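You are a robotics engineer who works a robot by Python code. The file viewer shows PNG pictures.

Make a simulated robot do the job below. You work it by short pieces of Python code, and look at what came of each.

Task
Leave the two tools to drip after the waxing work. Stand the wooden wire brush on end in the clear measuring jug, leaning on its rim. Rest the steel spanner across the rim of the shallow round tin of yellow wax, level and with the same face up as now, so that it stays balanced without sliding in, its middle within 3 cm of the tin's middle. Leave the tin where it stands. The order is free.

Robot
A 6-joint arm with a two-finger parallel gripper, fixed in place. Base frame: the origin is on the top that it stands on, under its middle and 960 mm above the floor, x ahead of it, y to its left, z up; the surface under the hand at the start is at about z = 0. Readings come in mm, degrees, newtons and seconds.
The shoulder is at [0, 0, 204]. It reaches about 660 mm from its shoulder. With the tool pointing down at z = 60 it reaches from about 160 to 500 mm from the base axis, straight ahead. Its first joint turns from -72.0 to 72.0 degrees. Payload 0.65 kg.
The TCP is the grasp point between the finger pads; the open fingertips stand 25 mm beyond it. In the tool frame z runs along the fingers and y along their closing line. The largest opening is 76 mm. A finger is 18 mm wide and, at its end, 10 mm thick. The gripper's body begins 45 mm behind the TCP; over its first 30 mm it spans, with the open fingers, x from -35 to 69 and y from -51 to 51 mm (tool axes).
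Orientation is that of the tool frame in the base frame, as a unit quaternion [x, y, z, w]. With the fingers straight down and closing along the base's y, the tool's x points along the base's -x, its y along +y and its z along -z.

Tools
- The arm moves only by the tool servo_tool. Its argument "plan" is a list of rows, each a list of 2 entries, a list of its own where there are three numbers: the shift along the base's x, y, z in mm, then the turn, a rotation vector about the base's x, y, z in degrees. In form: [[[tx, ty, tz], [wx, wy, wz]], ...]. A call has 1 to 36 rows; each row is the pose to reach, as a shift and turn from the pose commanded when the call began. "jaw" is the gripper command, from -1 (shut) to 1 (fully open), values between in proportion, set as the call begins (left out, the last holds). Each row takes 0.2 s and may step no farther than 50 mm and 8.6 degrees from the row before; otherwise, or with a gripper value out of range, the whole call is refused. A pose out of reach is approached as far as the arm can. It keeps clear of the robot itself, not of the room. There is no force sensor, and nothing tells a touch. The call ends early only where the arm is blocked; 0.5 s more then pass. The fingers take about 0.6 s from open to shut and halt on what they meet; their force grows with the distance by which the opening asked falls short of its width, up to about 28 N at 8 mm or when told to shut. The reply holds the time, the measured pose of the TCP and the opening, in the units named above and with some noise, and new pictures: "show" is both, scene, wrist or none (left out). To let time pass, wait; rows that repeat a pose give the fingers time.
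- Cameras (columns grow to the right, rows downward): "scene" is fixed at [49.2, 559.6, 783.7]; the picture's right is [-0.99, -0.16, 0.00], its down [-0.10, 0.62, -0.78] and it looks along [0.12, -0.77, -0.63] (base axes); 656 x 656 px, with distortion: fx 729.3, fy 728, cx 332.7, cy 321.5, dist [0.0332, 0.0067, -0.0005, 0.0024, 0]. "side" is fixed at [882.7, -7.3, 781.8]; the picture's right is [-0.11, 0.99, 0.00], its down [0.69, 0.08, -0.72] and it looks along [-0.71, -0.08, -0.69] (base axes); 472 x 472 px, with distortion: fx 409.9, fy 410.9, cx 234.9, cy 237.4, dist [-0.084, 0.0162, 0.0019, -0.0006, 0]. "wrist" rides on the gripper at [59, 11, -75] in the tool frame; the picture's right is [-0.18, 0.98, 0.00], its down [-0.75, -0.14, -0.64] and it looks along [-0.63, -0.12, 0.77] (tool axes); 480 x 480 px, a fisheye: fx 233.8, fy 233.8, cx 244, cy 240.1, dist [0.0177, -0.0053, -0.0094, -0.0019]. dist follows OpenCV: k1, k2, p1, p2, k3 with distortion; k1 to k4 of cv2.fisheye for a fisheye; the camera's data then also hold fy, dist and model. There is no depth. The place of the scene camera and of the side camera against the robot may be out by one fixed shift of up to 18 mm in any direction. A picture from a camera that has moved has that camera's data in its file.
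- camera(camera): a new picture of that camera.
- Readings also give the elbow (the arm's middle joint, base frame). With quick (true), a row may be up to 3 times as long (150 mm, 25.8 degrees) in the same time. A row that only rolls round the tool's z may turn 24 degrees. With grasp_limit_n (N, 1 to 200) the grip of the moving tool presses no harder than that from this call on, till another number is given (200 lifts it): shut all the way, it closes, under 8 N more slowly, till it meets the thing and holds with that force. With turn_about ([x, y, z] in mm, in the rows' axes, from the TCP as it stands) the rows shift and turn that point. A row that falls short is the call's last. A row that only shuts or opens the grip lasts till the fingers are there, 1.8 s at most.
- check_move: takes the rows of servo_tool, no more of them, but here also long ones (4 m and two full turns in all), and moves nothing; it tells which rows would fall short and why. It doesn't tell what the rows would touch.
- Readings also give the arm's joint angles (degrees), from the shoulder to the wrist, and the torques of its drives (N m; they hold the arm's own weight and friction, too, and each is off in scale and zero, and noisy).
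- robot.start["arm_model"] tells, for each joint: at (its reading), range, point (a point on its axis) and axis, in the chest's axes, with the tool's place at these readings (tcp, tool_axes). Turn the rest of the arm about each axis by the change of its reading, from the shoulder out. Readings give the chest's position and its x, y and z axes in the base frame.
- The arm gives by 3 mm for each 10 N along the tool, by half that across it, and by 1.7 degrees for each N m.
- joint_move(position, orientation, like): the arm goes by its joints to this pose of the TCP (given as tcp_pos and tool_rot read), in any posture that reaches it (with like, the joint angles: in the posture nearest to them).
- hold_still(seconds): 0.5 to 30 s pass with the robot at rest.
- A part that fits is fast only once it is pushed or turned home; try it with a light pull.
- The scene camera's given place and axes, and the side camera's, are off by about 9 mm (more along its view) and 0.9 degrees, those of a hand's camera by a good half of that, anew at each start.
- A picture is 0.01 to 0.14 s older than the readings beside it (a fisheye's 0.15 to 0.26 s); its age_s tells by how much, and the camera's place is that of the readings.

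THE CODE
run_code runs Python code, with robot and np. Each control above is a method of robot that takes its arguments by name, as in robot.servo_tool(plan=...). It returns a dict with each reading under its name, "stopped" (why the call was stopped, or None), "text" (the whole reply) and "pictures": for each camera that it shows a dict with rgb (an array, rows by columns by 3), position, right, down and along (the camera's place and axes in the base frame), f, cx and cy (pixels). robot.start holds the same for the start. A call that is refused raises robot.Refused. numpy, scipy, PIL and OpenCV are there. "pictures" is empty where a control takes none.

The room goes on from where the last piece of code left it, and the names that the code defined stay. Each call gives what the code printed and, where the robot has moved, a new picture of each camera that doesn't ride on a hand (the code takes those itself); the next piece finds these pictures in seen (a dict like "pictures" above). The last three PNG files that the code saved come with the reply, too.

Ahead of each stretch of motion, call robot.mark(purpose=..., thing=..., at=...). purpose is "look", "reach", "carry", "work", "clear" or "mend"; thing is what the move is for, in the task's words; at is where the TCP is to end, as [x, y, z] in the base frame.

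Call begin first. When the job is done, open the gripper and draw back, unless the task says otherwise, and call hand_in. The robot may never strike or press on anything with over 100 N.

Request:
begin()

```text
The code runs in /workdir/runs/start0.
time_s: 0.0
tcp_pos: [271.3, -34.4, 335.5]
tool_rot: [0.0, 1.0, 0.0, 0.001]
width: 75.9
joint angles: [7.2, -0.2, 0.0, 60.5, -0.1, 89.9, -7.2]
joint torques: [-0.14, -3.19, -0.31, -4.68, -0.02, 0.0, 0.01]
elbow: [1.0, 0.3, 403.4]
chest position: [-0.4, 0.3, 203.4]
chest axes: [[1.0, 0.0004, 0.0], [-0.0004, 1.0, 0.0], [0.0, 0.0, 1.0]]
at 0 s; pictures: scene, side
```

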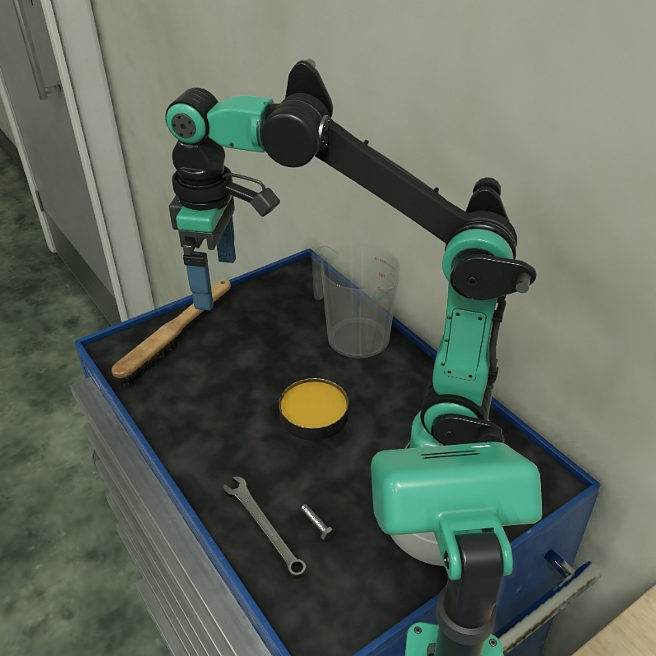

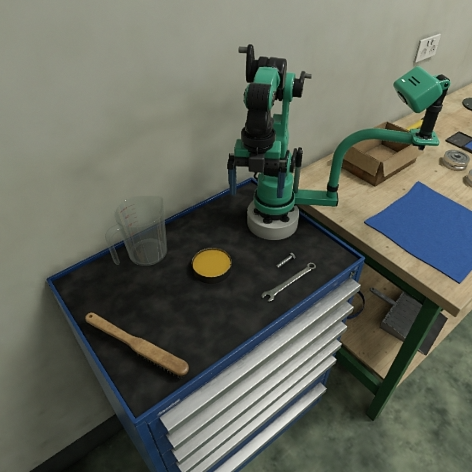

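```python
import cv2, json
from PIL import Image
print(robot.start.keys())
for k,v in robot.start.items():
    if k!='pictures': print(k, v)
for k,p in robot.start['pictures'].items():
    print(k,{a:(b if a!='rgb' else b.shape) for a,b in p.items()})
r=robot.camera(camera='wrist')
print(r.keys()); print(r['text'])
W0=r['pictures']['wrist']
print({a:(b if a!='rgb' else b.shape) for a,b in W0.items()})
Image.fromarray(W0['rgb']).resize((960,960),Image.LANCZOS).save('w0.png')
S0=robot.start['pictures']['scene'];D0=robot.start['pictures']['side']
Image.fromarray(S0['rgb']).crop((60,220,460,620)).resize((1200,1200),Image.LANCZOS).save('s0.png')
Image.fromarray(D0['rgb']).crop((40,160,380,430)).resize((1360,1080),Image.LANCZOS).save('d0.png')
```

```text
dict_keys(['stopped', 'text', 'time_s', 'tcp_pos', 'tool_rot', 'width', 'joint angles', 'joint torques', 'elbow', 'chest position', 'chest axes', 'pictures', 'arm_model'])
stopped None
text time_s: 0.0
tcp_pos: [271.3, -34.4, 335.5]
tool_rot: [0.0, 1.0, 0.0, 0.001]
width: 75.9
joint angles: [7.2, -0.2, 0.0, 60.5, -0.1, 89.9, -7.2]
joint torques: [-0.14, -3.19, -0.31, -4.68, -0.02, 0.0, 0.01]
elbow: [1.0, 0.3, 403.4]
chest position: [-0.4, 0.3, 203.4]
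chest axes: [[1.0, 0.0004, 0.0], [-0.0004, 1.0, 0.0], [0.0, 0.0, 1.0]]
time_s 0.0
tcp_pos [271.3, -34.4, 335.5]
tool_rot [0.0, 1.0, 0.0, 0.001]
width 75.9
joint angles [7.2, -0.2, 0.0, 60.5, -0.1, 89.9, -7.2]
joint torques [-0.14, -3.19, -0.31, -4.68, -0.02, 0.0, 0.01]
elbow [1.0, 0.3, 403.4]
chest position [-0.4, 0.3, 203.4]
chest axes [[1.0, 0.0004, 0.0], [-0.0004, 1.0, 0.0], [0.0, 0.0, 1.0]]
arm_model {'at': [7.21, -0.16, 0.0, 60.54, -0.1, 89.93, -7.16], 'range': [[-69.0, 69.0], [-52.0, 84.0], [0.0, 0.0], [28.0, 167.0], [-164.0, 164.0], [-115.0, 115.0], [-172.0, 172.0]], 'point': [[0.0, 0.0, -104.0], [0.0, 0.0, 0.0], [-0.2, 0.0, 60.0], [-0.5, 0.1, 200.0], [172.2, -21.8, 298.4], [271.4, -34.3, 298.4], [271.5, -34.4, 239.4]], 'axis': [[0.0, 0.0, -1.0], [0.0, 0.0, 0.0], [0.0, 0.0, 0.0], [0.0, 0.0, 0.0], [0.9921, -0.1255, 0.0], [0.1255, 0.9921, -0.0017], [0.0009, -0.0018, -1.0]], 'slides': [False, False, False, False, False, False, False], 'tcp': [271.6, -34.6, 132.4], 'tool_axes': [[-1.0, 0.0009, -0.0009], [0.0009, 1.0, -0.0018], [0.0009, -0.0018, -1.0]]}
scene {'position': array([ 49.2, 559.6, 783.7]), 'right': array([-0.9871, -0.1599,  0.    ]), 'down': array([-0.101 ,  0.6237, -0.7751]), 'along': array([ 0.1239, -0.7651, -0.6318]), 'f': 729.3, 'cx': 332.7, 'cy': 321.5, 'fy': 728.0, 'dist': array([ 0.0332,  0.0067, -0.0005,  0.0024,  0.    ]), 'model': 'radial', 'age_s': 0.049, 'rgb': (656, 656, 3)}
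wrist {'position': array([212. , -22.8, 410.5]), 'right': array([ 0.185 ,  0.9827, -0.0017]), 'down': array([ 0.7522, -0.1405,  0.6439]), 'along': array([ 0.6325, -0.1204, -0.7651]), 'f': 233.8, 'cx': 244.0, 'cy': 240.1, 'fy': 233.8, 'dist': array([ 0.0177, -0.0053, -0.0094, -0.0019]), 'model': 'fisheye', 'age_s': 0.19, 'rgb': (480, 480, 3)}
side {'position': array([882.7,  -7.3, 781.8]), 'right': array([-0.1126,  0.9936,  0.    ]), 'down': array([ 0.69  ,  0.0782, -0.7195]), 'along': array([-0.715 , -0.081 , -0.6944]), 'f': 409.9, 'cx': 234.9, 'cy': 237.4, 'fy': 410.9, 'dist': array([-0.084 ,  0.0162,  0.0019, -0.0006,  0.    ]), 'model': 'radial', 'age_s': 0.06, 'rgb': (472, 472, 3)}
dict_keys(['stopped', 'text', 'taken', 'pictures'])
taken
{'position': array([212. , -22.8, 410.5]), 'right': array([ 0.185 ,  0.9827, -0.0017]), 'down': array([ 0.7522, -0.1405,  0.6439]), 'along': array([ 0.6325, -0.1204, -0.7651]), 'f': 233.8, 'cx': 244.0, 'cy': 240.1, 'fy': 233.8, 'dist': array([ 0.0177, -0.0053, -0.0094, -0.0019]), 'model': 'fisheye', 'age_s': 0.19, 'rgb': (480, 480, 3)}
at 0 s; pictures: w0.png, s0.png, d0.png
```

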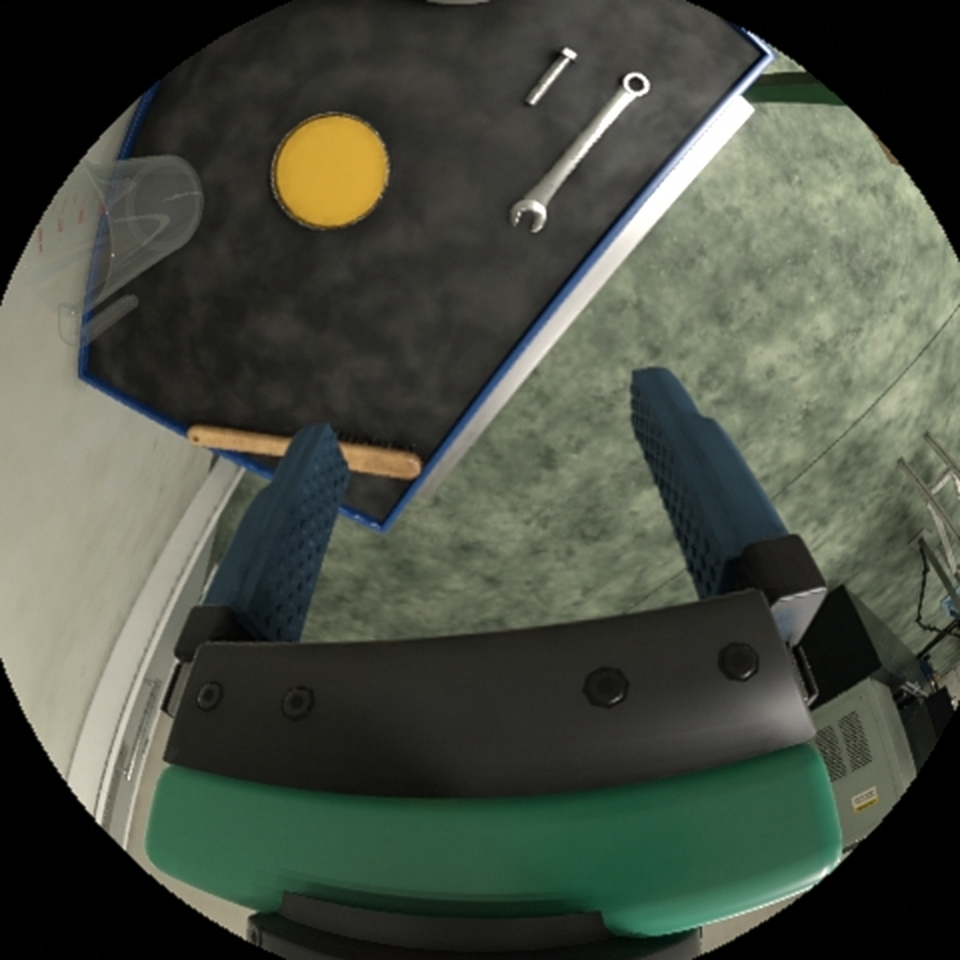

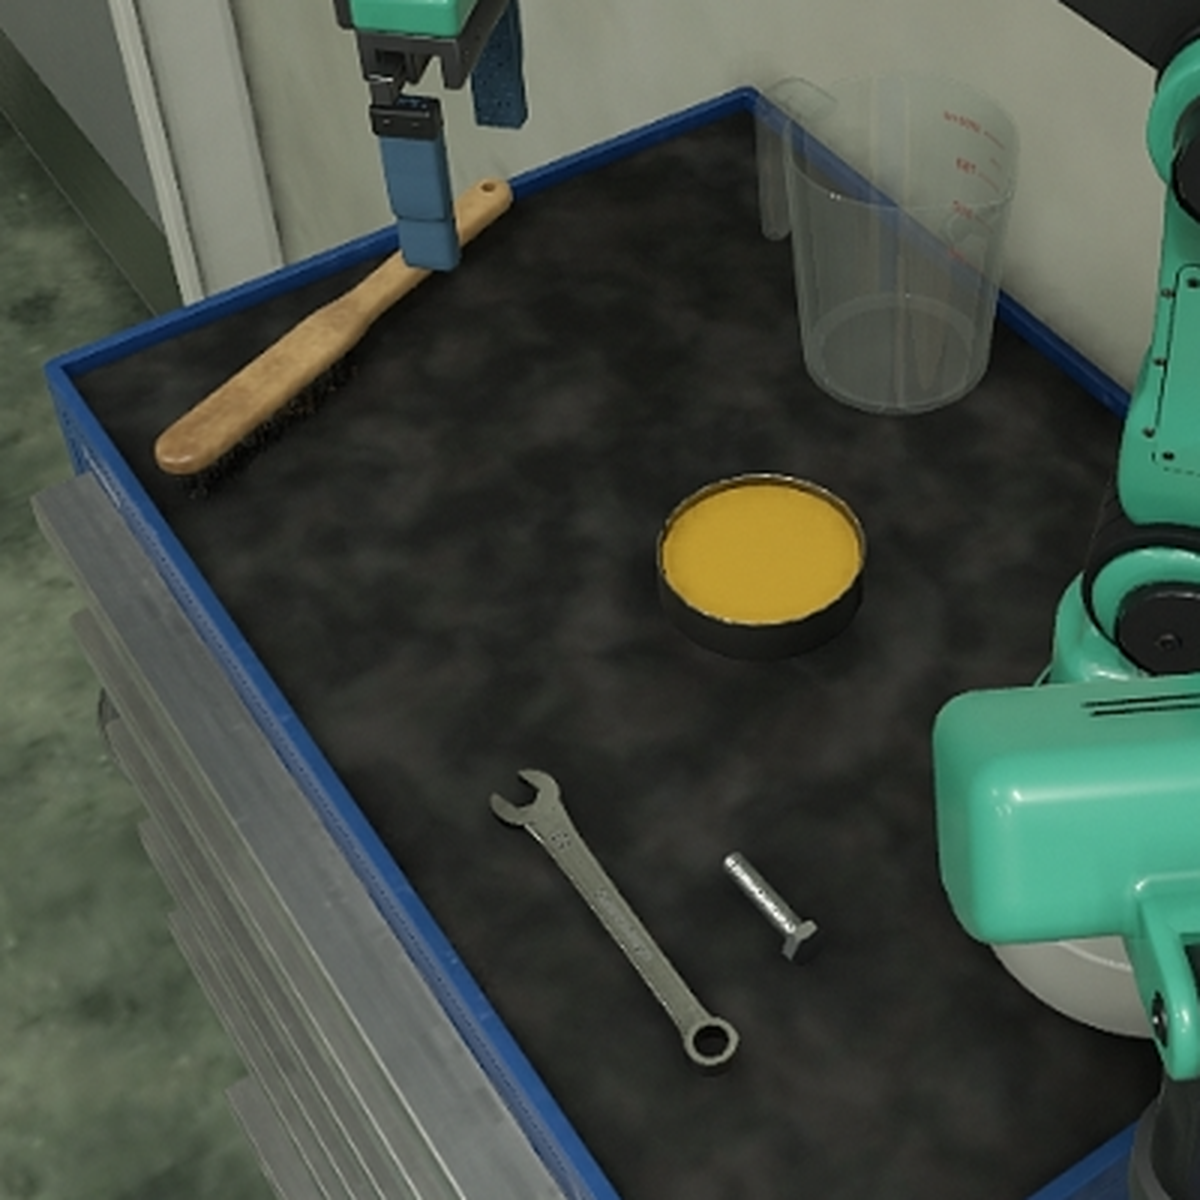

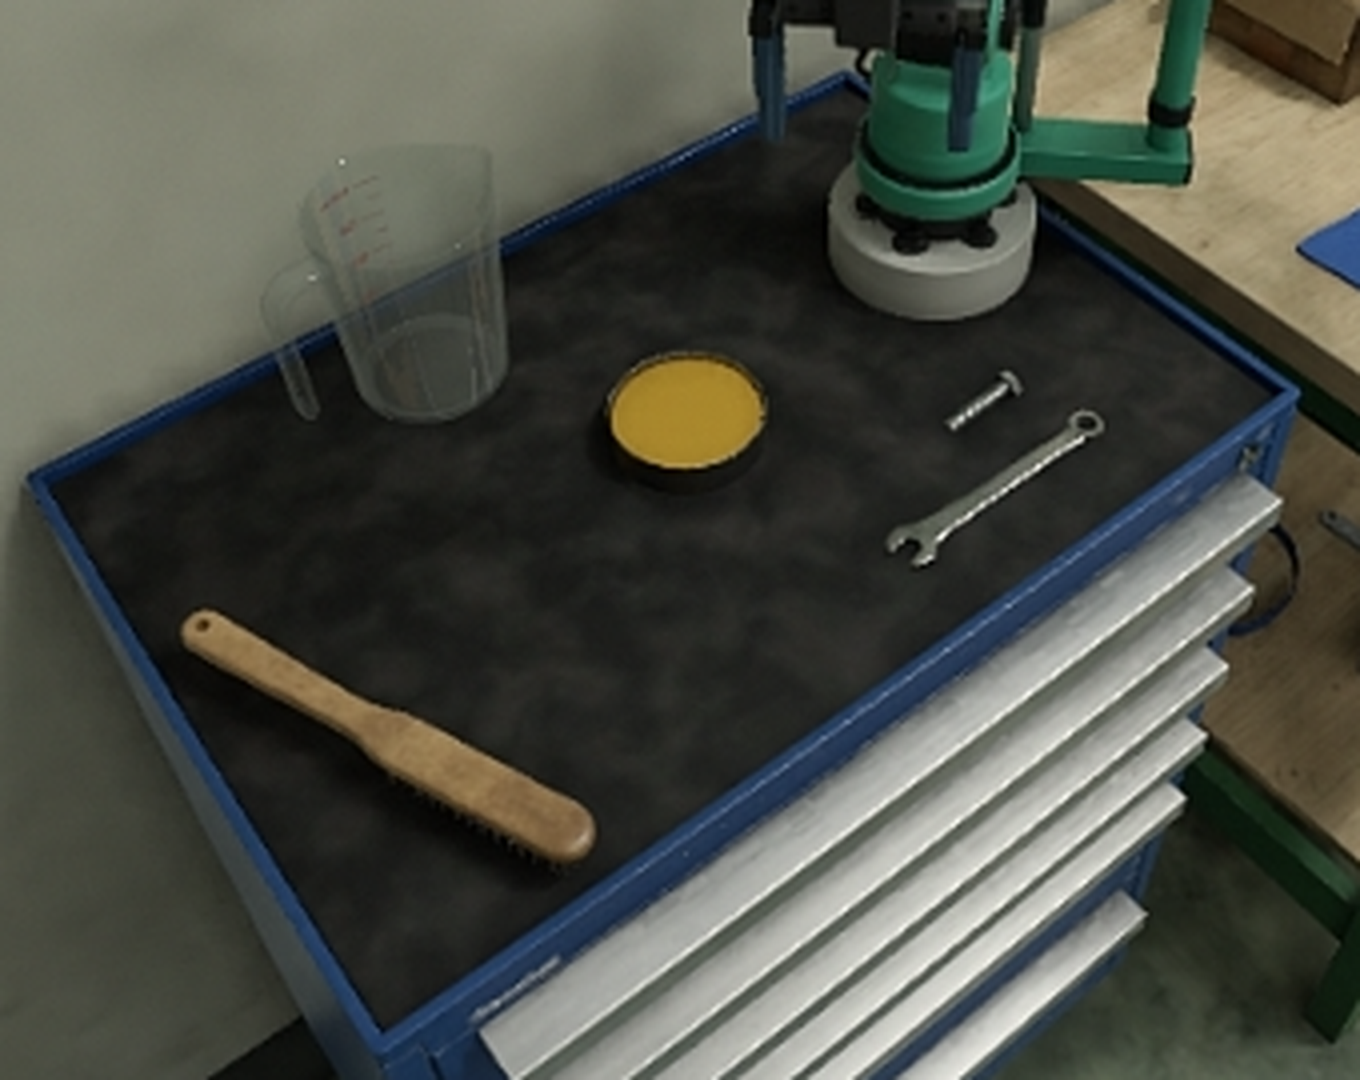

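```python
from scipy.spatial.transform import Rotation as Rot
from scipy.optimize import least_squares
from PIL import ImageDraw
def Rm(c): return np.array([c['right'],c['down'],c['along']],float)
def Kof(c): return np.array([[c['f'],0,c['cx']],[0,c['fy'],c['cy']],[0,0,1.]])
def proj(c,P):
    P=np.atleast_2d(np.array(P,float)); Q=(P-c['position'])@Rm(c).T
    d=c['dist']
    if c['model']=='fisheye':
        r=np.hypot(Q[:,0],Q[:,1]); th=np.arctan2(r,Q[:,2])
        td=th*(1+d[0]*th**2+d[1]*th**4+d[2]*th**6+d[3]*th**8)
        x=Q[:,0]/np.maximum(r,1e-9)*td; y=Q[:,1]/np.maximum(r,1e-9)*td
    else:
        a=Q[:,0]/Q[:,2]; b=Q[:,1]/Q[:,2]; r2=a*a+b*b
        k=1+d[0]*r2+d[1]*r2**2+d[4]*r2**3
        x=a*k+2*d[2]*a*b+d[3]*(r2+2*a*a); y=b*k+d[2]*(r2+2*b*b)+2*d[3]*a*b
    return np.c_[c['f']*x+c['cx'],c['fy']*y+c['cy']]
def ray(c,uv):
    u,v=uv; d=c['dist']
    if c['model']=='fisheye':
        x=(u-c['cx'])/c['f']; y=(v-c['cy'])/c['fy']; td=np.hypot(x,y); th=td
        for i in range(30): th=td/(1+d[0]*th**2+d[1]*th**4+d[2]*th**6+d[3]*th**8)
        q=np.array([x/max(td,1e-9)*np.sin(th),y/max(td,1e-9)*np.sin(th),np.cos(th)])
    else:
        p=cv2.undistortPoints(np.array([[[u,v]]],float),Kof(c),np.array(d,float))[0,0]
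        q=np.array([p[0],p[1],1.])
    w=np.linalg.solve(Rm(c),q); return w/np.linalg.norm(w)
def onz(c,uv,z):
    w=ray(c,uv); return c['position']+w*(z-c['position'][2])/w[2]
def tri(obs):
    A=np.zeros((3,3));b=np.zeros(3)
    for c,uv in obs:
        w=ray(c,uv); M=np.eye(3)-np.outer(w,w); A+=M; b+=M@c['position']
    P=np.linalg.solve(A,b)
    return P,[np.round(proj(c,P)[0]-uv,1) for c,uv in obs]
def crop(c,box,s,name=None,gamma=1.0,pts=None,grid=10):
    im=c['rgb'] if isinstance(c,dict) else c
    x0,y0,x1,y1=box
    a=(255*(im/255.)**gamma).astype(np.uint8)
    I=Image.fromarray(a).crop(box).resize((int((x1-x0)*s),int((y1-y0)*s)),Image.BICUBIC)
    dr=ImageDraw.Draw(I)
    if grid:
        for x in range((x0//grid+1)*grid,x1,grid):
            X=(x-x0+.5)*s; dr.line([X,0,X,8],fill=(255,255,0)); dr.text((X+2,8),str(x),fill=(255,255,0))
        for y in range((y0//grid+1)*grid,y1,grid):
            Y=(y-y0+.5)*s; dr.line([0,Y,8,Y],fill=(255,255,0)); dr.text((10,Y-4),str(y),fill=(255,255,0))
    if pts is not None:
        for p in pts:
            X=(p[0]-x0+.5)*s;Y=(p[1]-y0+.5)*s
            dr.ellipse([X-1.5,Y-1.5,X+1.5,Y+1.5],fill=(255,0,0))
    if name: I.save(name)
    return I
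def fs(x,y): return (60+x/3-.5,220+y/3-.5)
def fd(x,y): return (40+x/4-.5,160+y/4-.5)
def fw(x,y): return (x/2-.5,y/2-.5)
L={'ring':(fs(711,1041),fd(1086,424),fw(636,84)),
 'jawin':(fs(527,797),fd(913,543),fw(529,214)),
 'bolttip':(fs(733,860),fd(952,424),fw(532,101)),
 'bolthead':(fs(799,939),fd(1009,383),fw(568,53)),
 'wax':(fs(762,553),fd(687,412),fw(331,171)),
 'hole':(fs(488,187),fd(203,625),fw(196,437)),
 'cornerA':(fs(750,90),fd(30,478),fw(81,376)),
 'cornerB':(fs(50,366),fd(380,1045),fw(385,528)),
}
for k,(a,b,c) in L.items():
    print(k,np.round(tri([(S0,a),(D0,b)])[0],1),np.round(tri([(S0,a),(W0,c)])[0],1),np.round(tri([(W0,c),(D0,b)])[0],1),tri([(S0,a),(D0,b),(W0,c)]))
crop(S0,(290,220,420,370),8,'a.png',0.8)
crop(D0,(90,180,190,280),10,'b.png',0.8)
crop(W0,(0,60,120,190),9,'c.png',0.8)
```

```text
ring [171.8  99.1  21.5] [167.3  96.1  29.1] [164.6 105.3   5.4] (array([169.72960549,  98.95536223,  20.75261074]), [array([-2.6,  6. ]), array([-2.3, -2.6]), array([0.4, 1.7])])
jawin [274.3  -4.4  18.6] [266.1  -2.3  33.7] [270.1   0.8   3.6] (array([271.72593583,  -3.32522644,  17.64179218]), [array([-2.8,  6.7]), array([-2.1, -3.3]), array([-0.8,  2.3])])
bolttip [179.6  15.   20.8] [175.2  14.6  32. ] [173.8  19.6   5.5] (array([177.90445319,  15.44368488,  20.59177709]), [array([-3.,  6.]), array([-2.1, -2.9]), array([-0.2,  1.5])])
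bolthead [145.1  50.5  25.1] [140.1  48.   33.2] [134.   55.2   5.5] (array([142.13002741,  50.03866903,  24.16270619]), [array([-1.5,  5.6]), array([-2.2, -2.8]), array([0.8, 2.4])])
wax [ 197.3 -150.1   32.4] [ 193.1 -138.6   54.2] [ 195.4 -146.4   20.8] (array([ 196.64901105, -147.84080826,   32.4063741 ]), [array([-3.6,  6.5]), array([-1.4, -3.1]), array([-2. ,  1.3])])
hole [ 397.9 -387.1   51. ] [ 356.5 -300.1  128. ] [ 398.3 -384.3   38.2] (array([ 396.83115021, -385.88083278,   47.34612447]), [array([-3.1,  7.7]), array([-1.9, -3.5]), array([-2.1,  1.9])])
cornerA [ 280.5 -555.8   15.9] [ 266.2 -477.4   74. ] [ 284.9 -549.7    7.6] (array([ 281.71527914, -553.67572768,   13.87275638]), [array([-4.3,  7.5]), array([-2.1, -3.3]), array([-2.2,  0.5])])
cornerB [ 597.6 -235.    21.6] [ 568.7 -213.5   46.8] [ 599.  -230.3    5.1] (array([ 595.8483782 , -233.06022588,   16.35092565]), [array([-3.7,  8.4]), array([-2. , -4.2]), array([-2.2,  2.5])])
at 0 s; pictures: a.png, b.png, c.png
```

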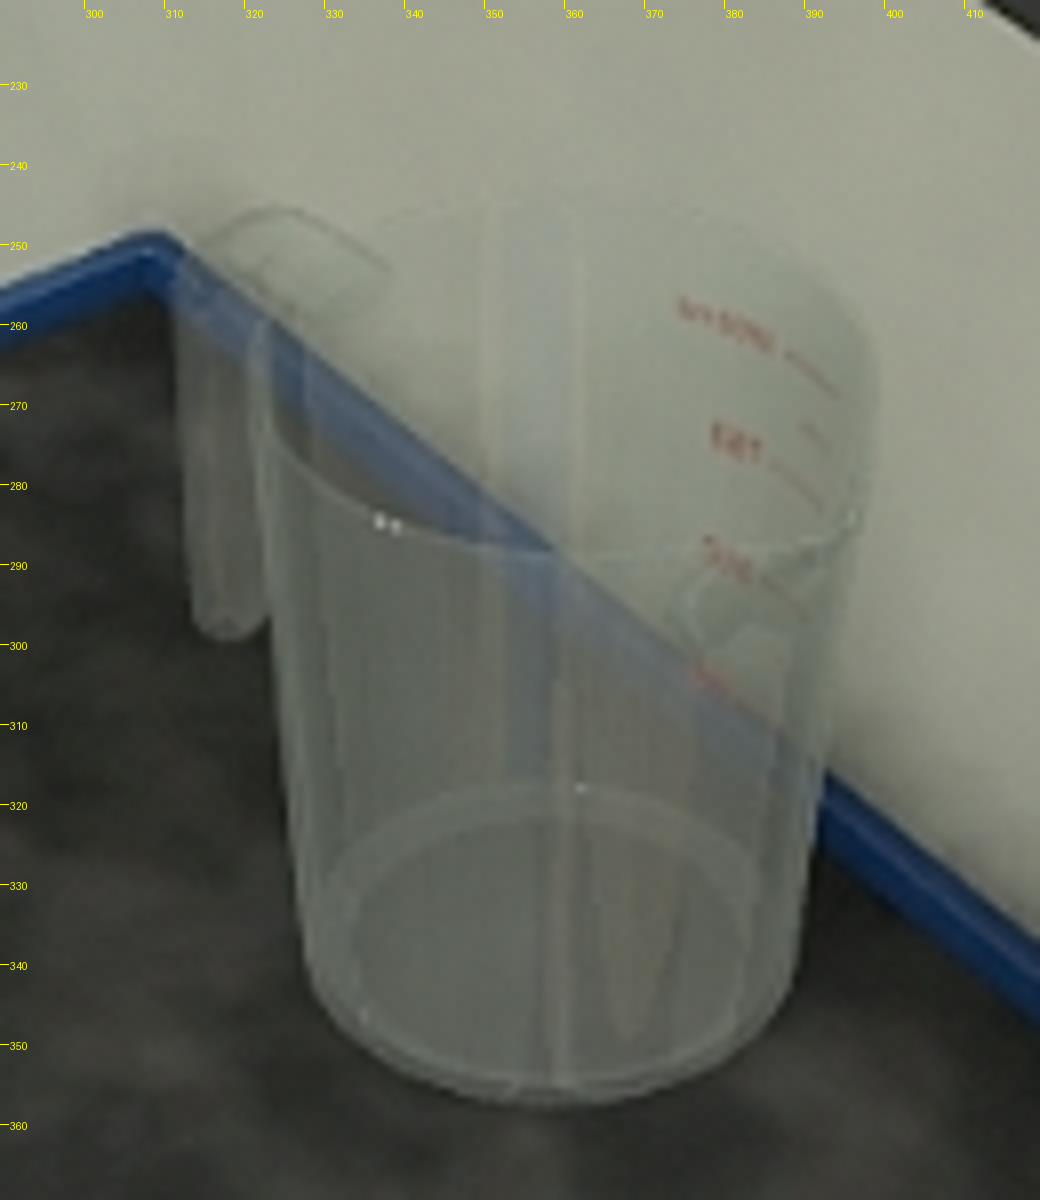

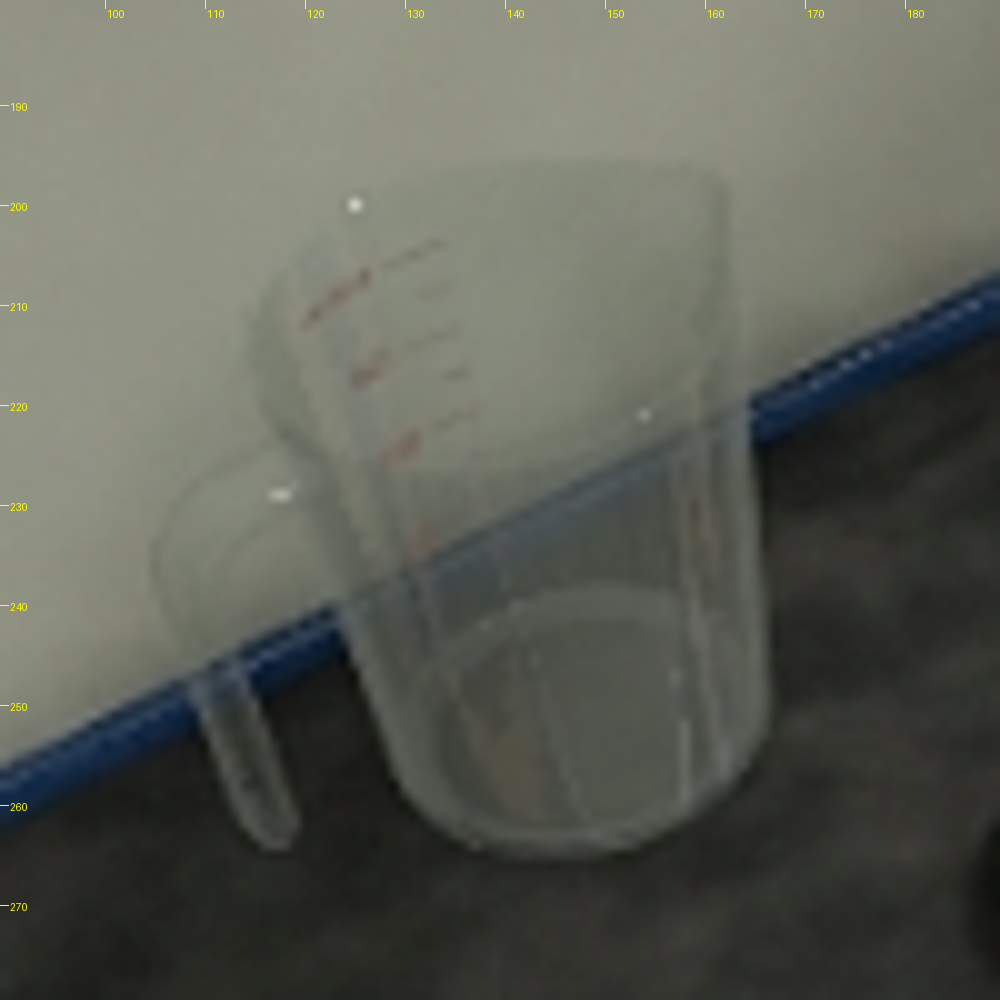

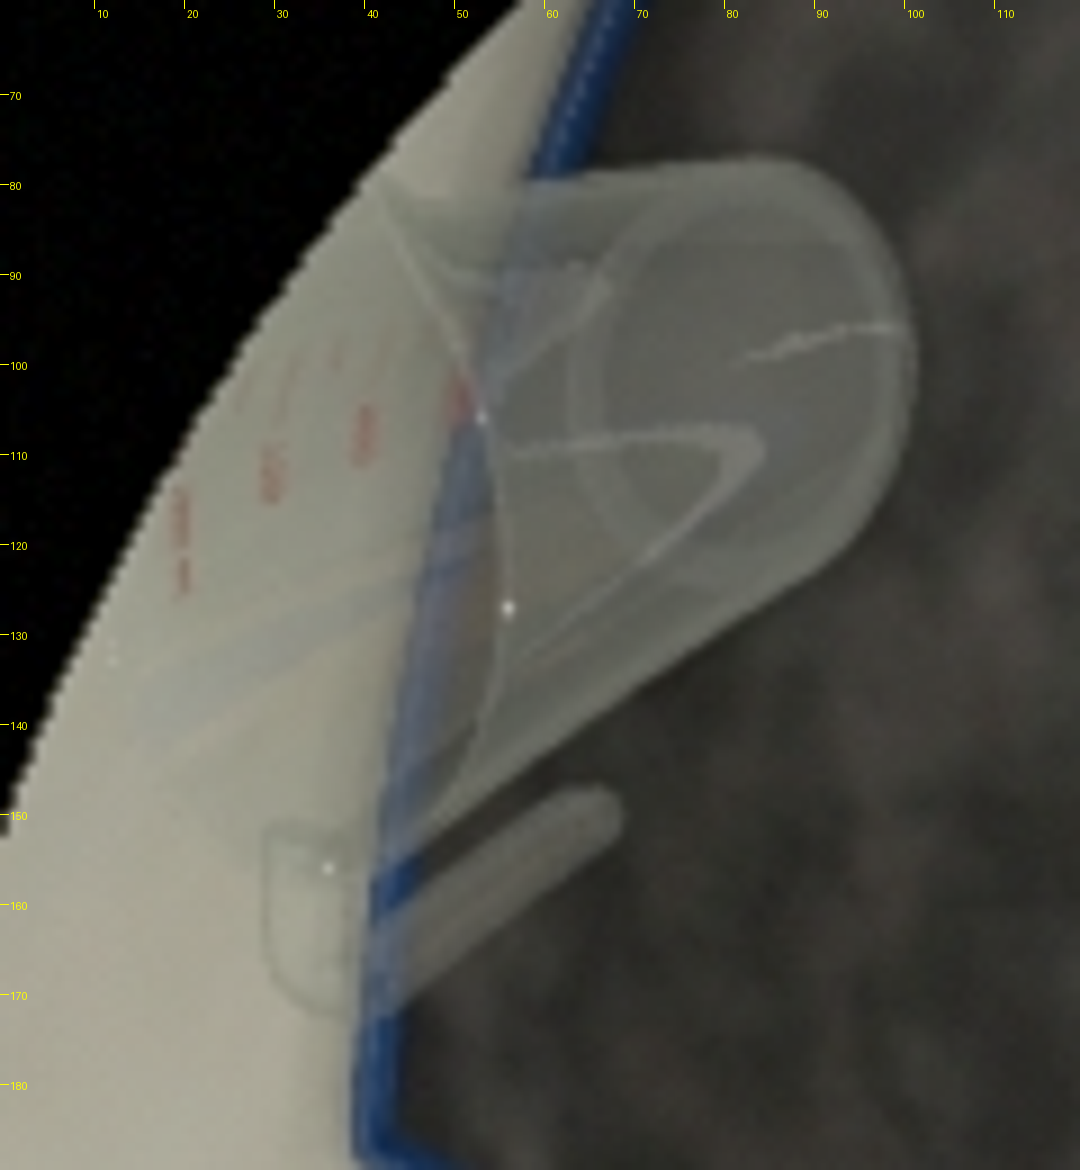

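```python
def pose(r): return np.array(r['tcp_pos'],float), Rot.from_quat(r['tool_rot']).as_matrix()
p0,R0=pose(robot.start)
def tips(p,R,w):
    out=[]
    for sy in (1,-1):
        for sx in (1,-1):
            for t in (0,10):
                out.append(p+R@np.array([9*sx,sy*(w/2+t),25]))
    return np.array(out)
T=tips(p0,R0,75.9)
crop(S0,(160,190,260,320),9,'a.png',0.7,proj(S0,T))
crop(D0,(215,140,315,250),10,'b.png',0.7,np.r_[proj(D0,T),proj(D0,[[0,0,0]])])
crop(W0,(110,170,400,330),4,'c.png',0.7,proj(W0,T))
```

```text
at 0 s; pictures: a.png, b.png, c.png
```

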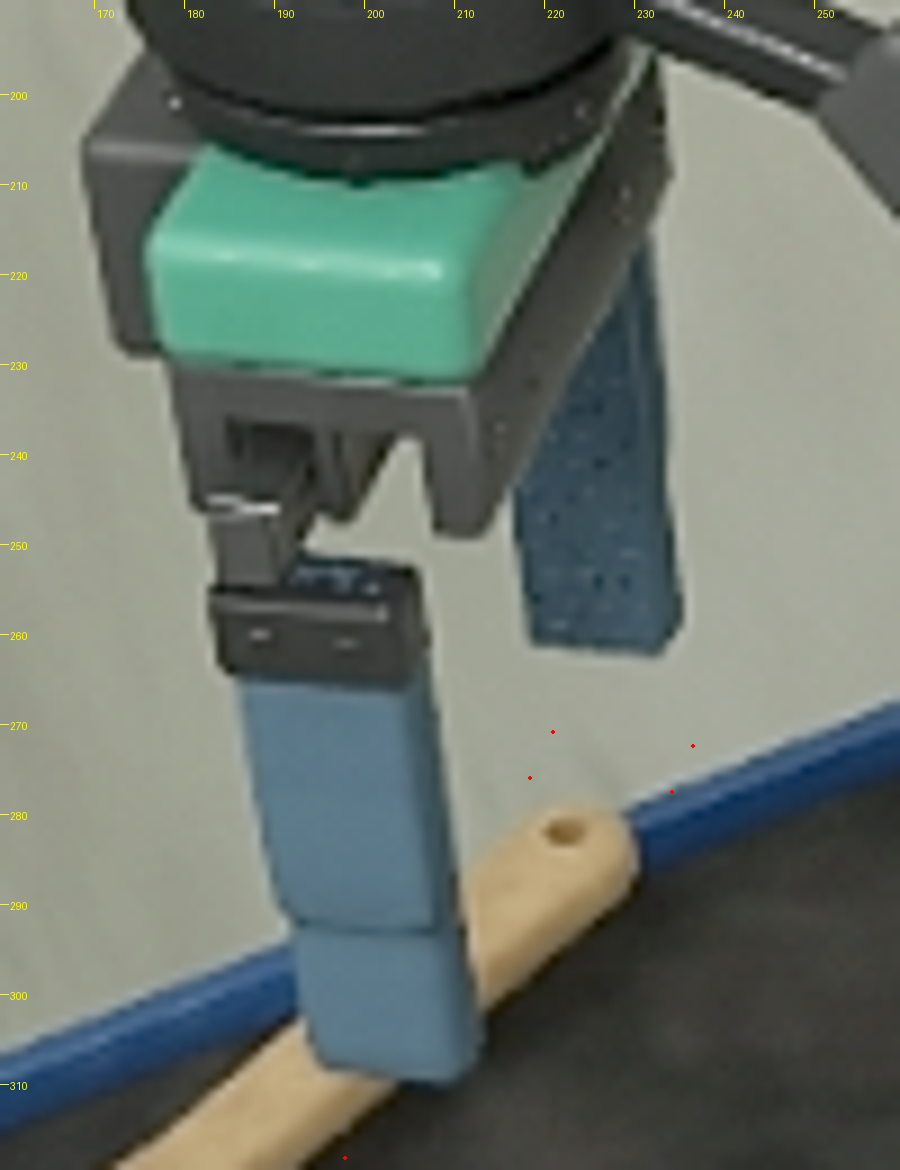

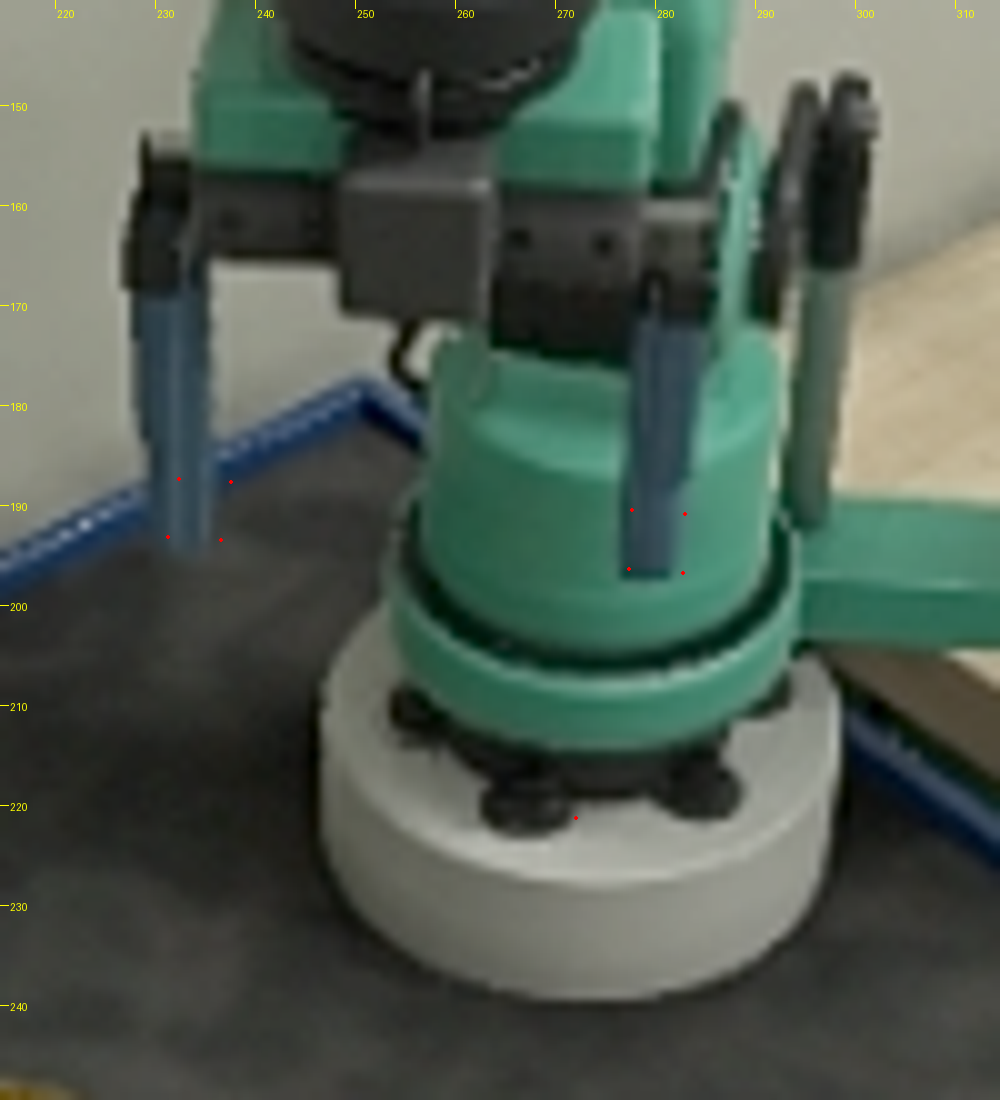

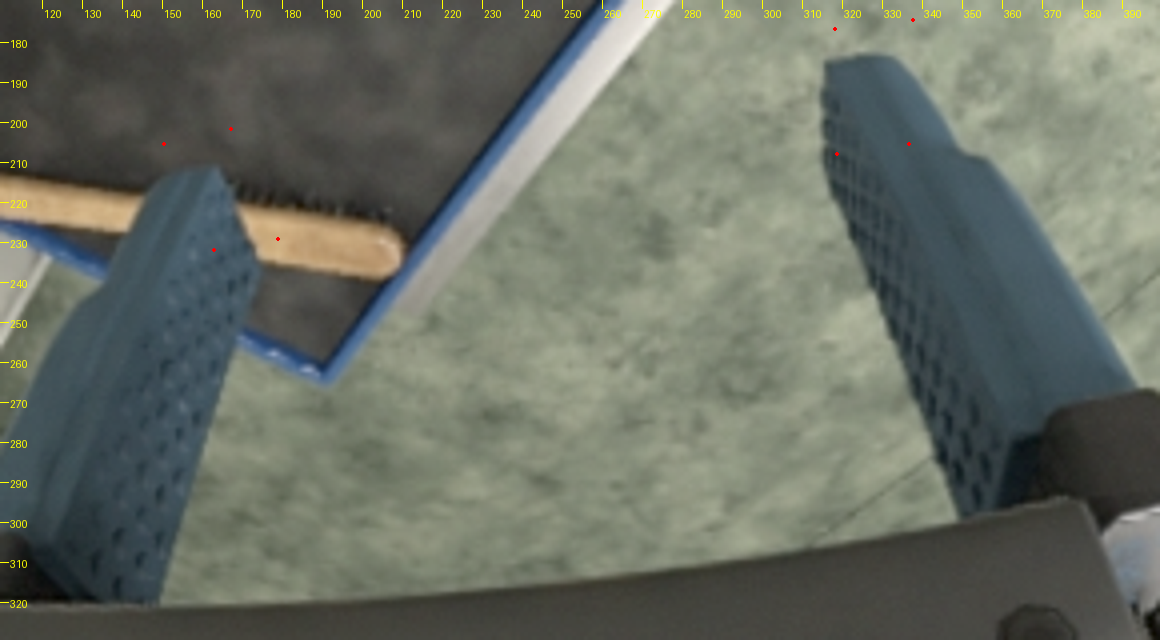

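```python
def avg(cam,n=6):
    ps=[robot.camera(camera=cam)['pictures'][cam] for i in range(n)]
    c=dict(ps[0]); c['rgb']=np.mean([p['rgb'].astype(float) for p in ps],0).round().astype(np.uint8)
    for k in ('position','right','down','along'): c[k]=np.mean([p[k] for p in ps],0)
    return c
S0=avg('scene');D0=avg('side');W0=avg('wrist')
print(W0['position'],W0['right'])
crop(S0,(210,465,345,590),8,'a.png',0.7)
crop(D0,(250,240,330,310),13,'b.png',0.7)
crop(W0,(245,15,335,125),10,'c.png',0.7)
```

```text
[212.  -22.8 410.5] [ 0.185   0.9827 -0.0017]
at 0 s; pictures: a.png, b.png, c.png
```

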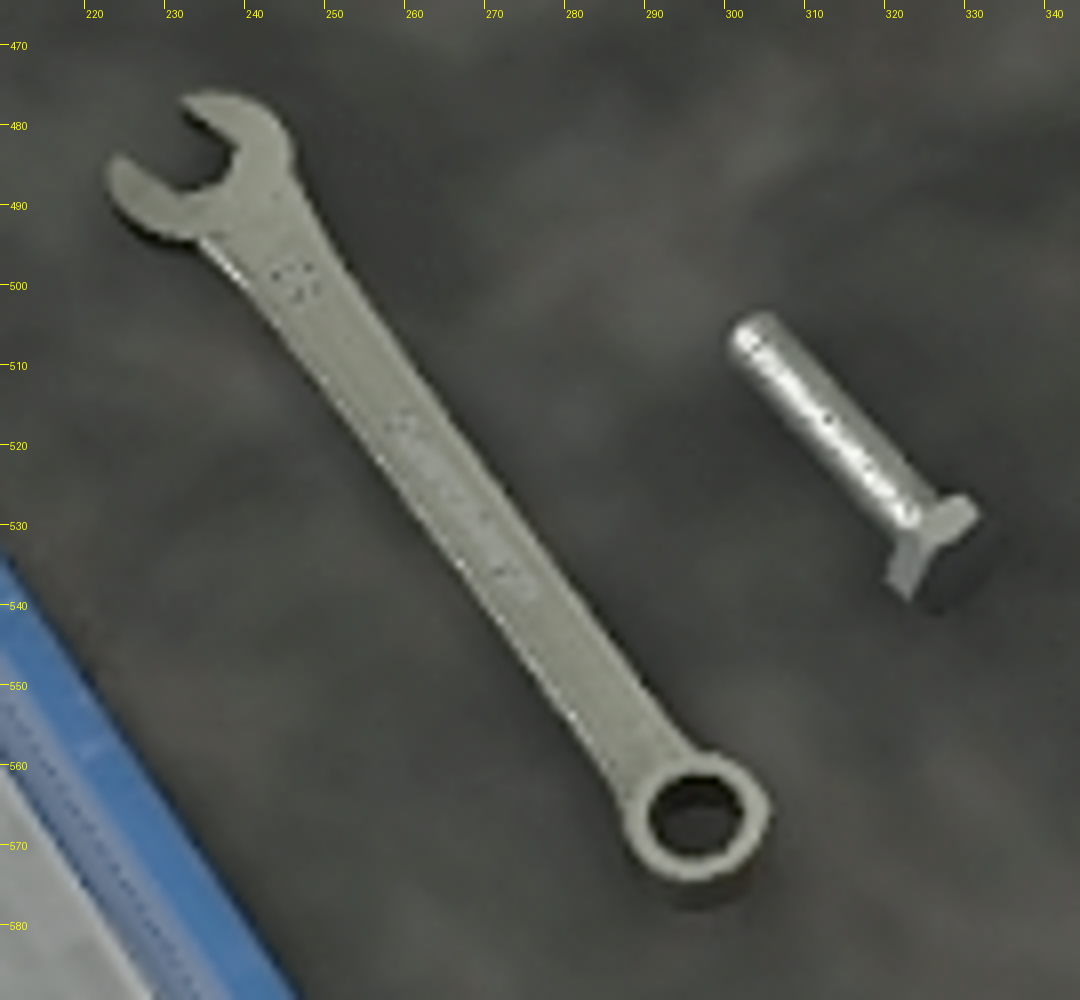

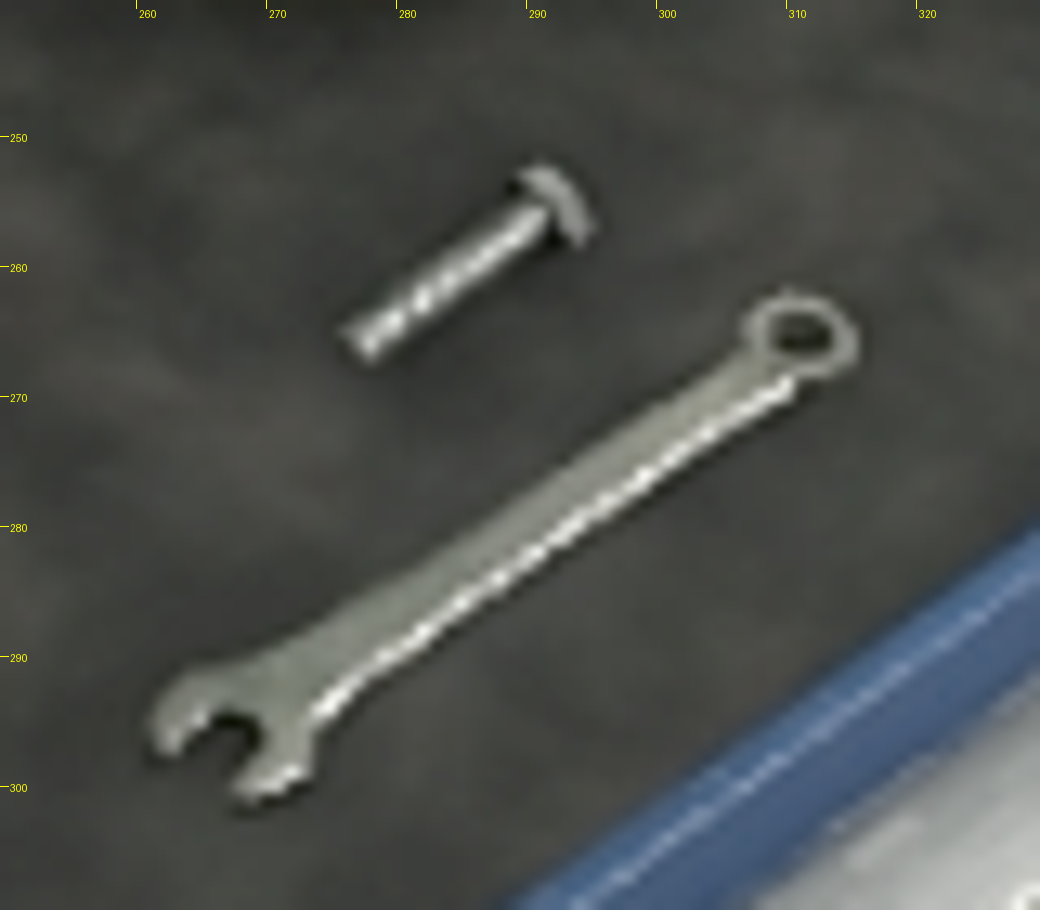

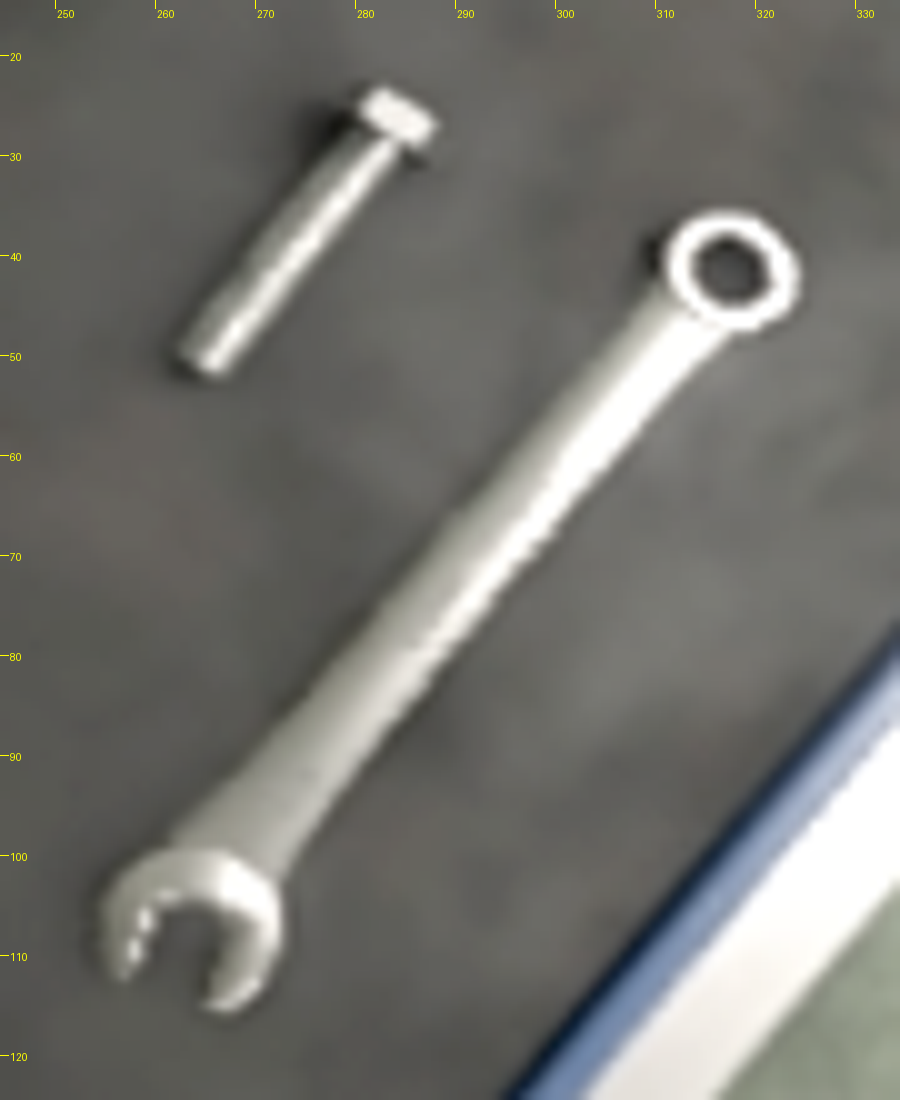

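```python
crop(S0,(65,265,245,400),7,'a.png',0.6)
crop(D0,(70,300,200,430),9,'b.png',0.6)
crop(W0,(80,195,220,275),9,'c.png',0.6)
```

```text
at 0 s; pictures: a.png, b.png, c.png
```

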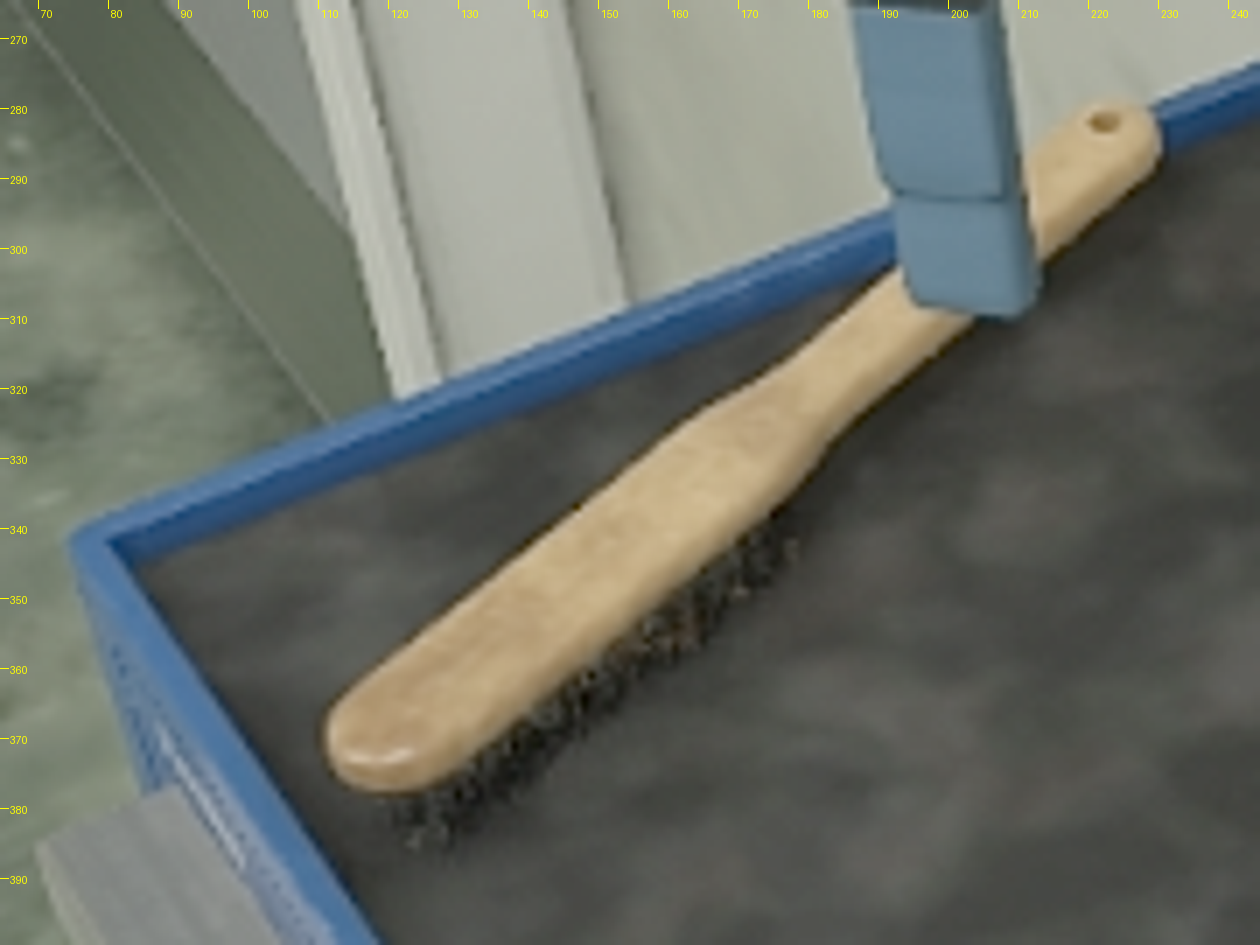

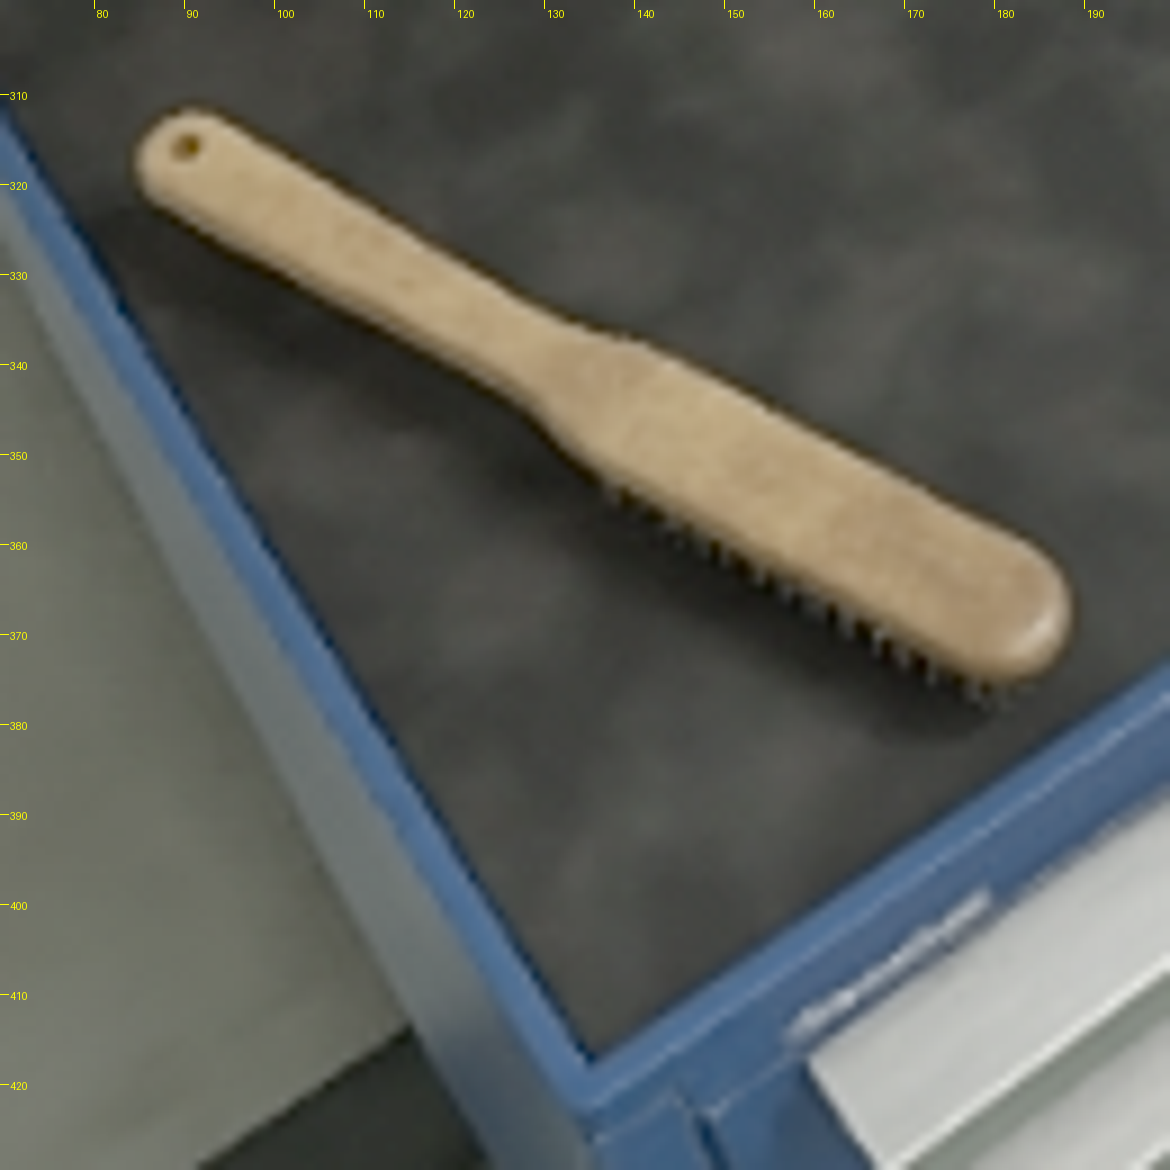

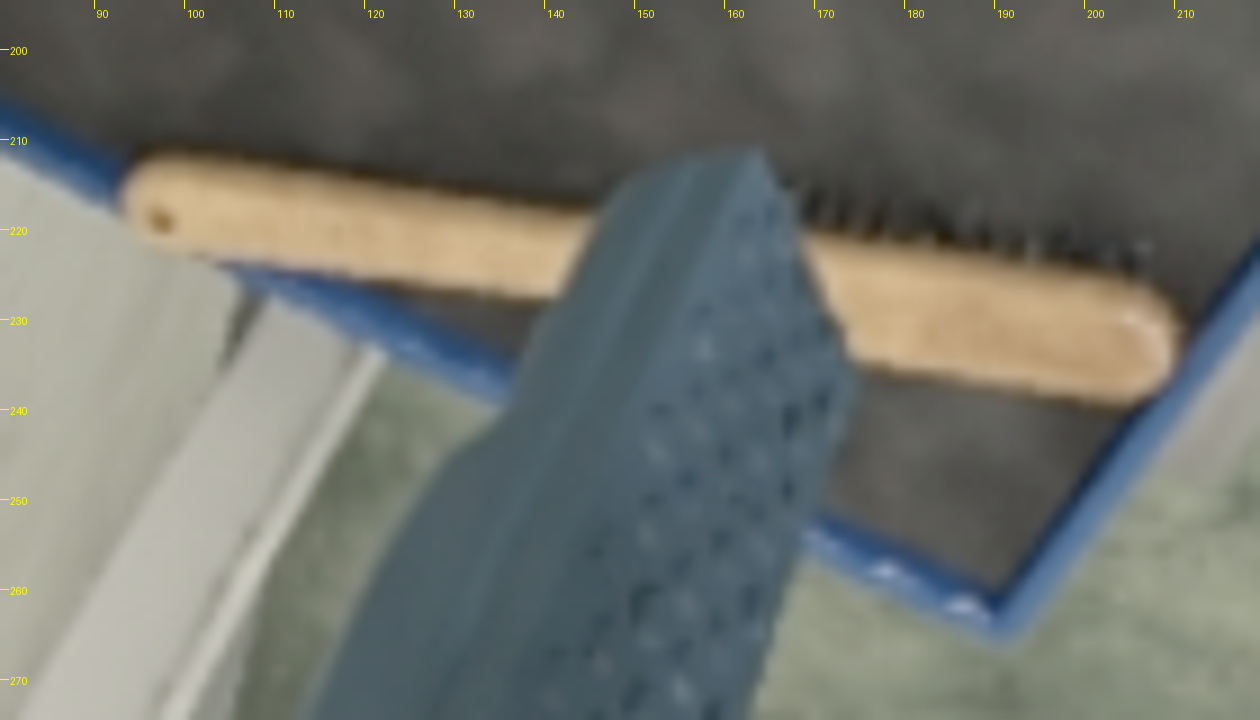

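```python
crop(S0,(268,368,360,448),11,'a.png',0.55)
crop(D0,(180,238,242,292),16,'b.png',0.55)
crop(W0,(125,45,205,125),12,'c.png',0.55)
```

```text
at 0 s; pictures: a.png, b.png, c.png
```

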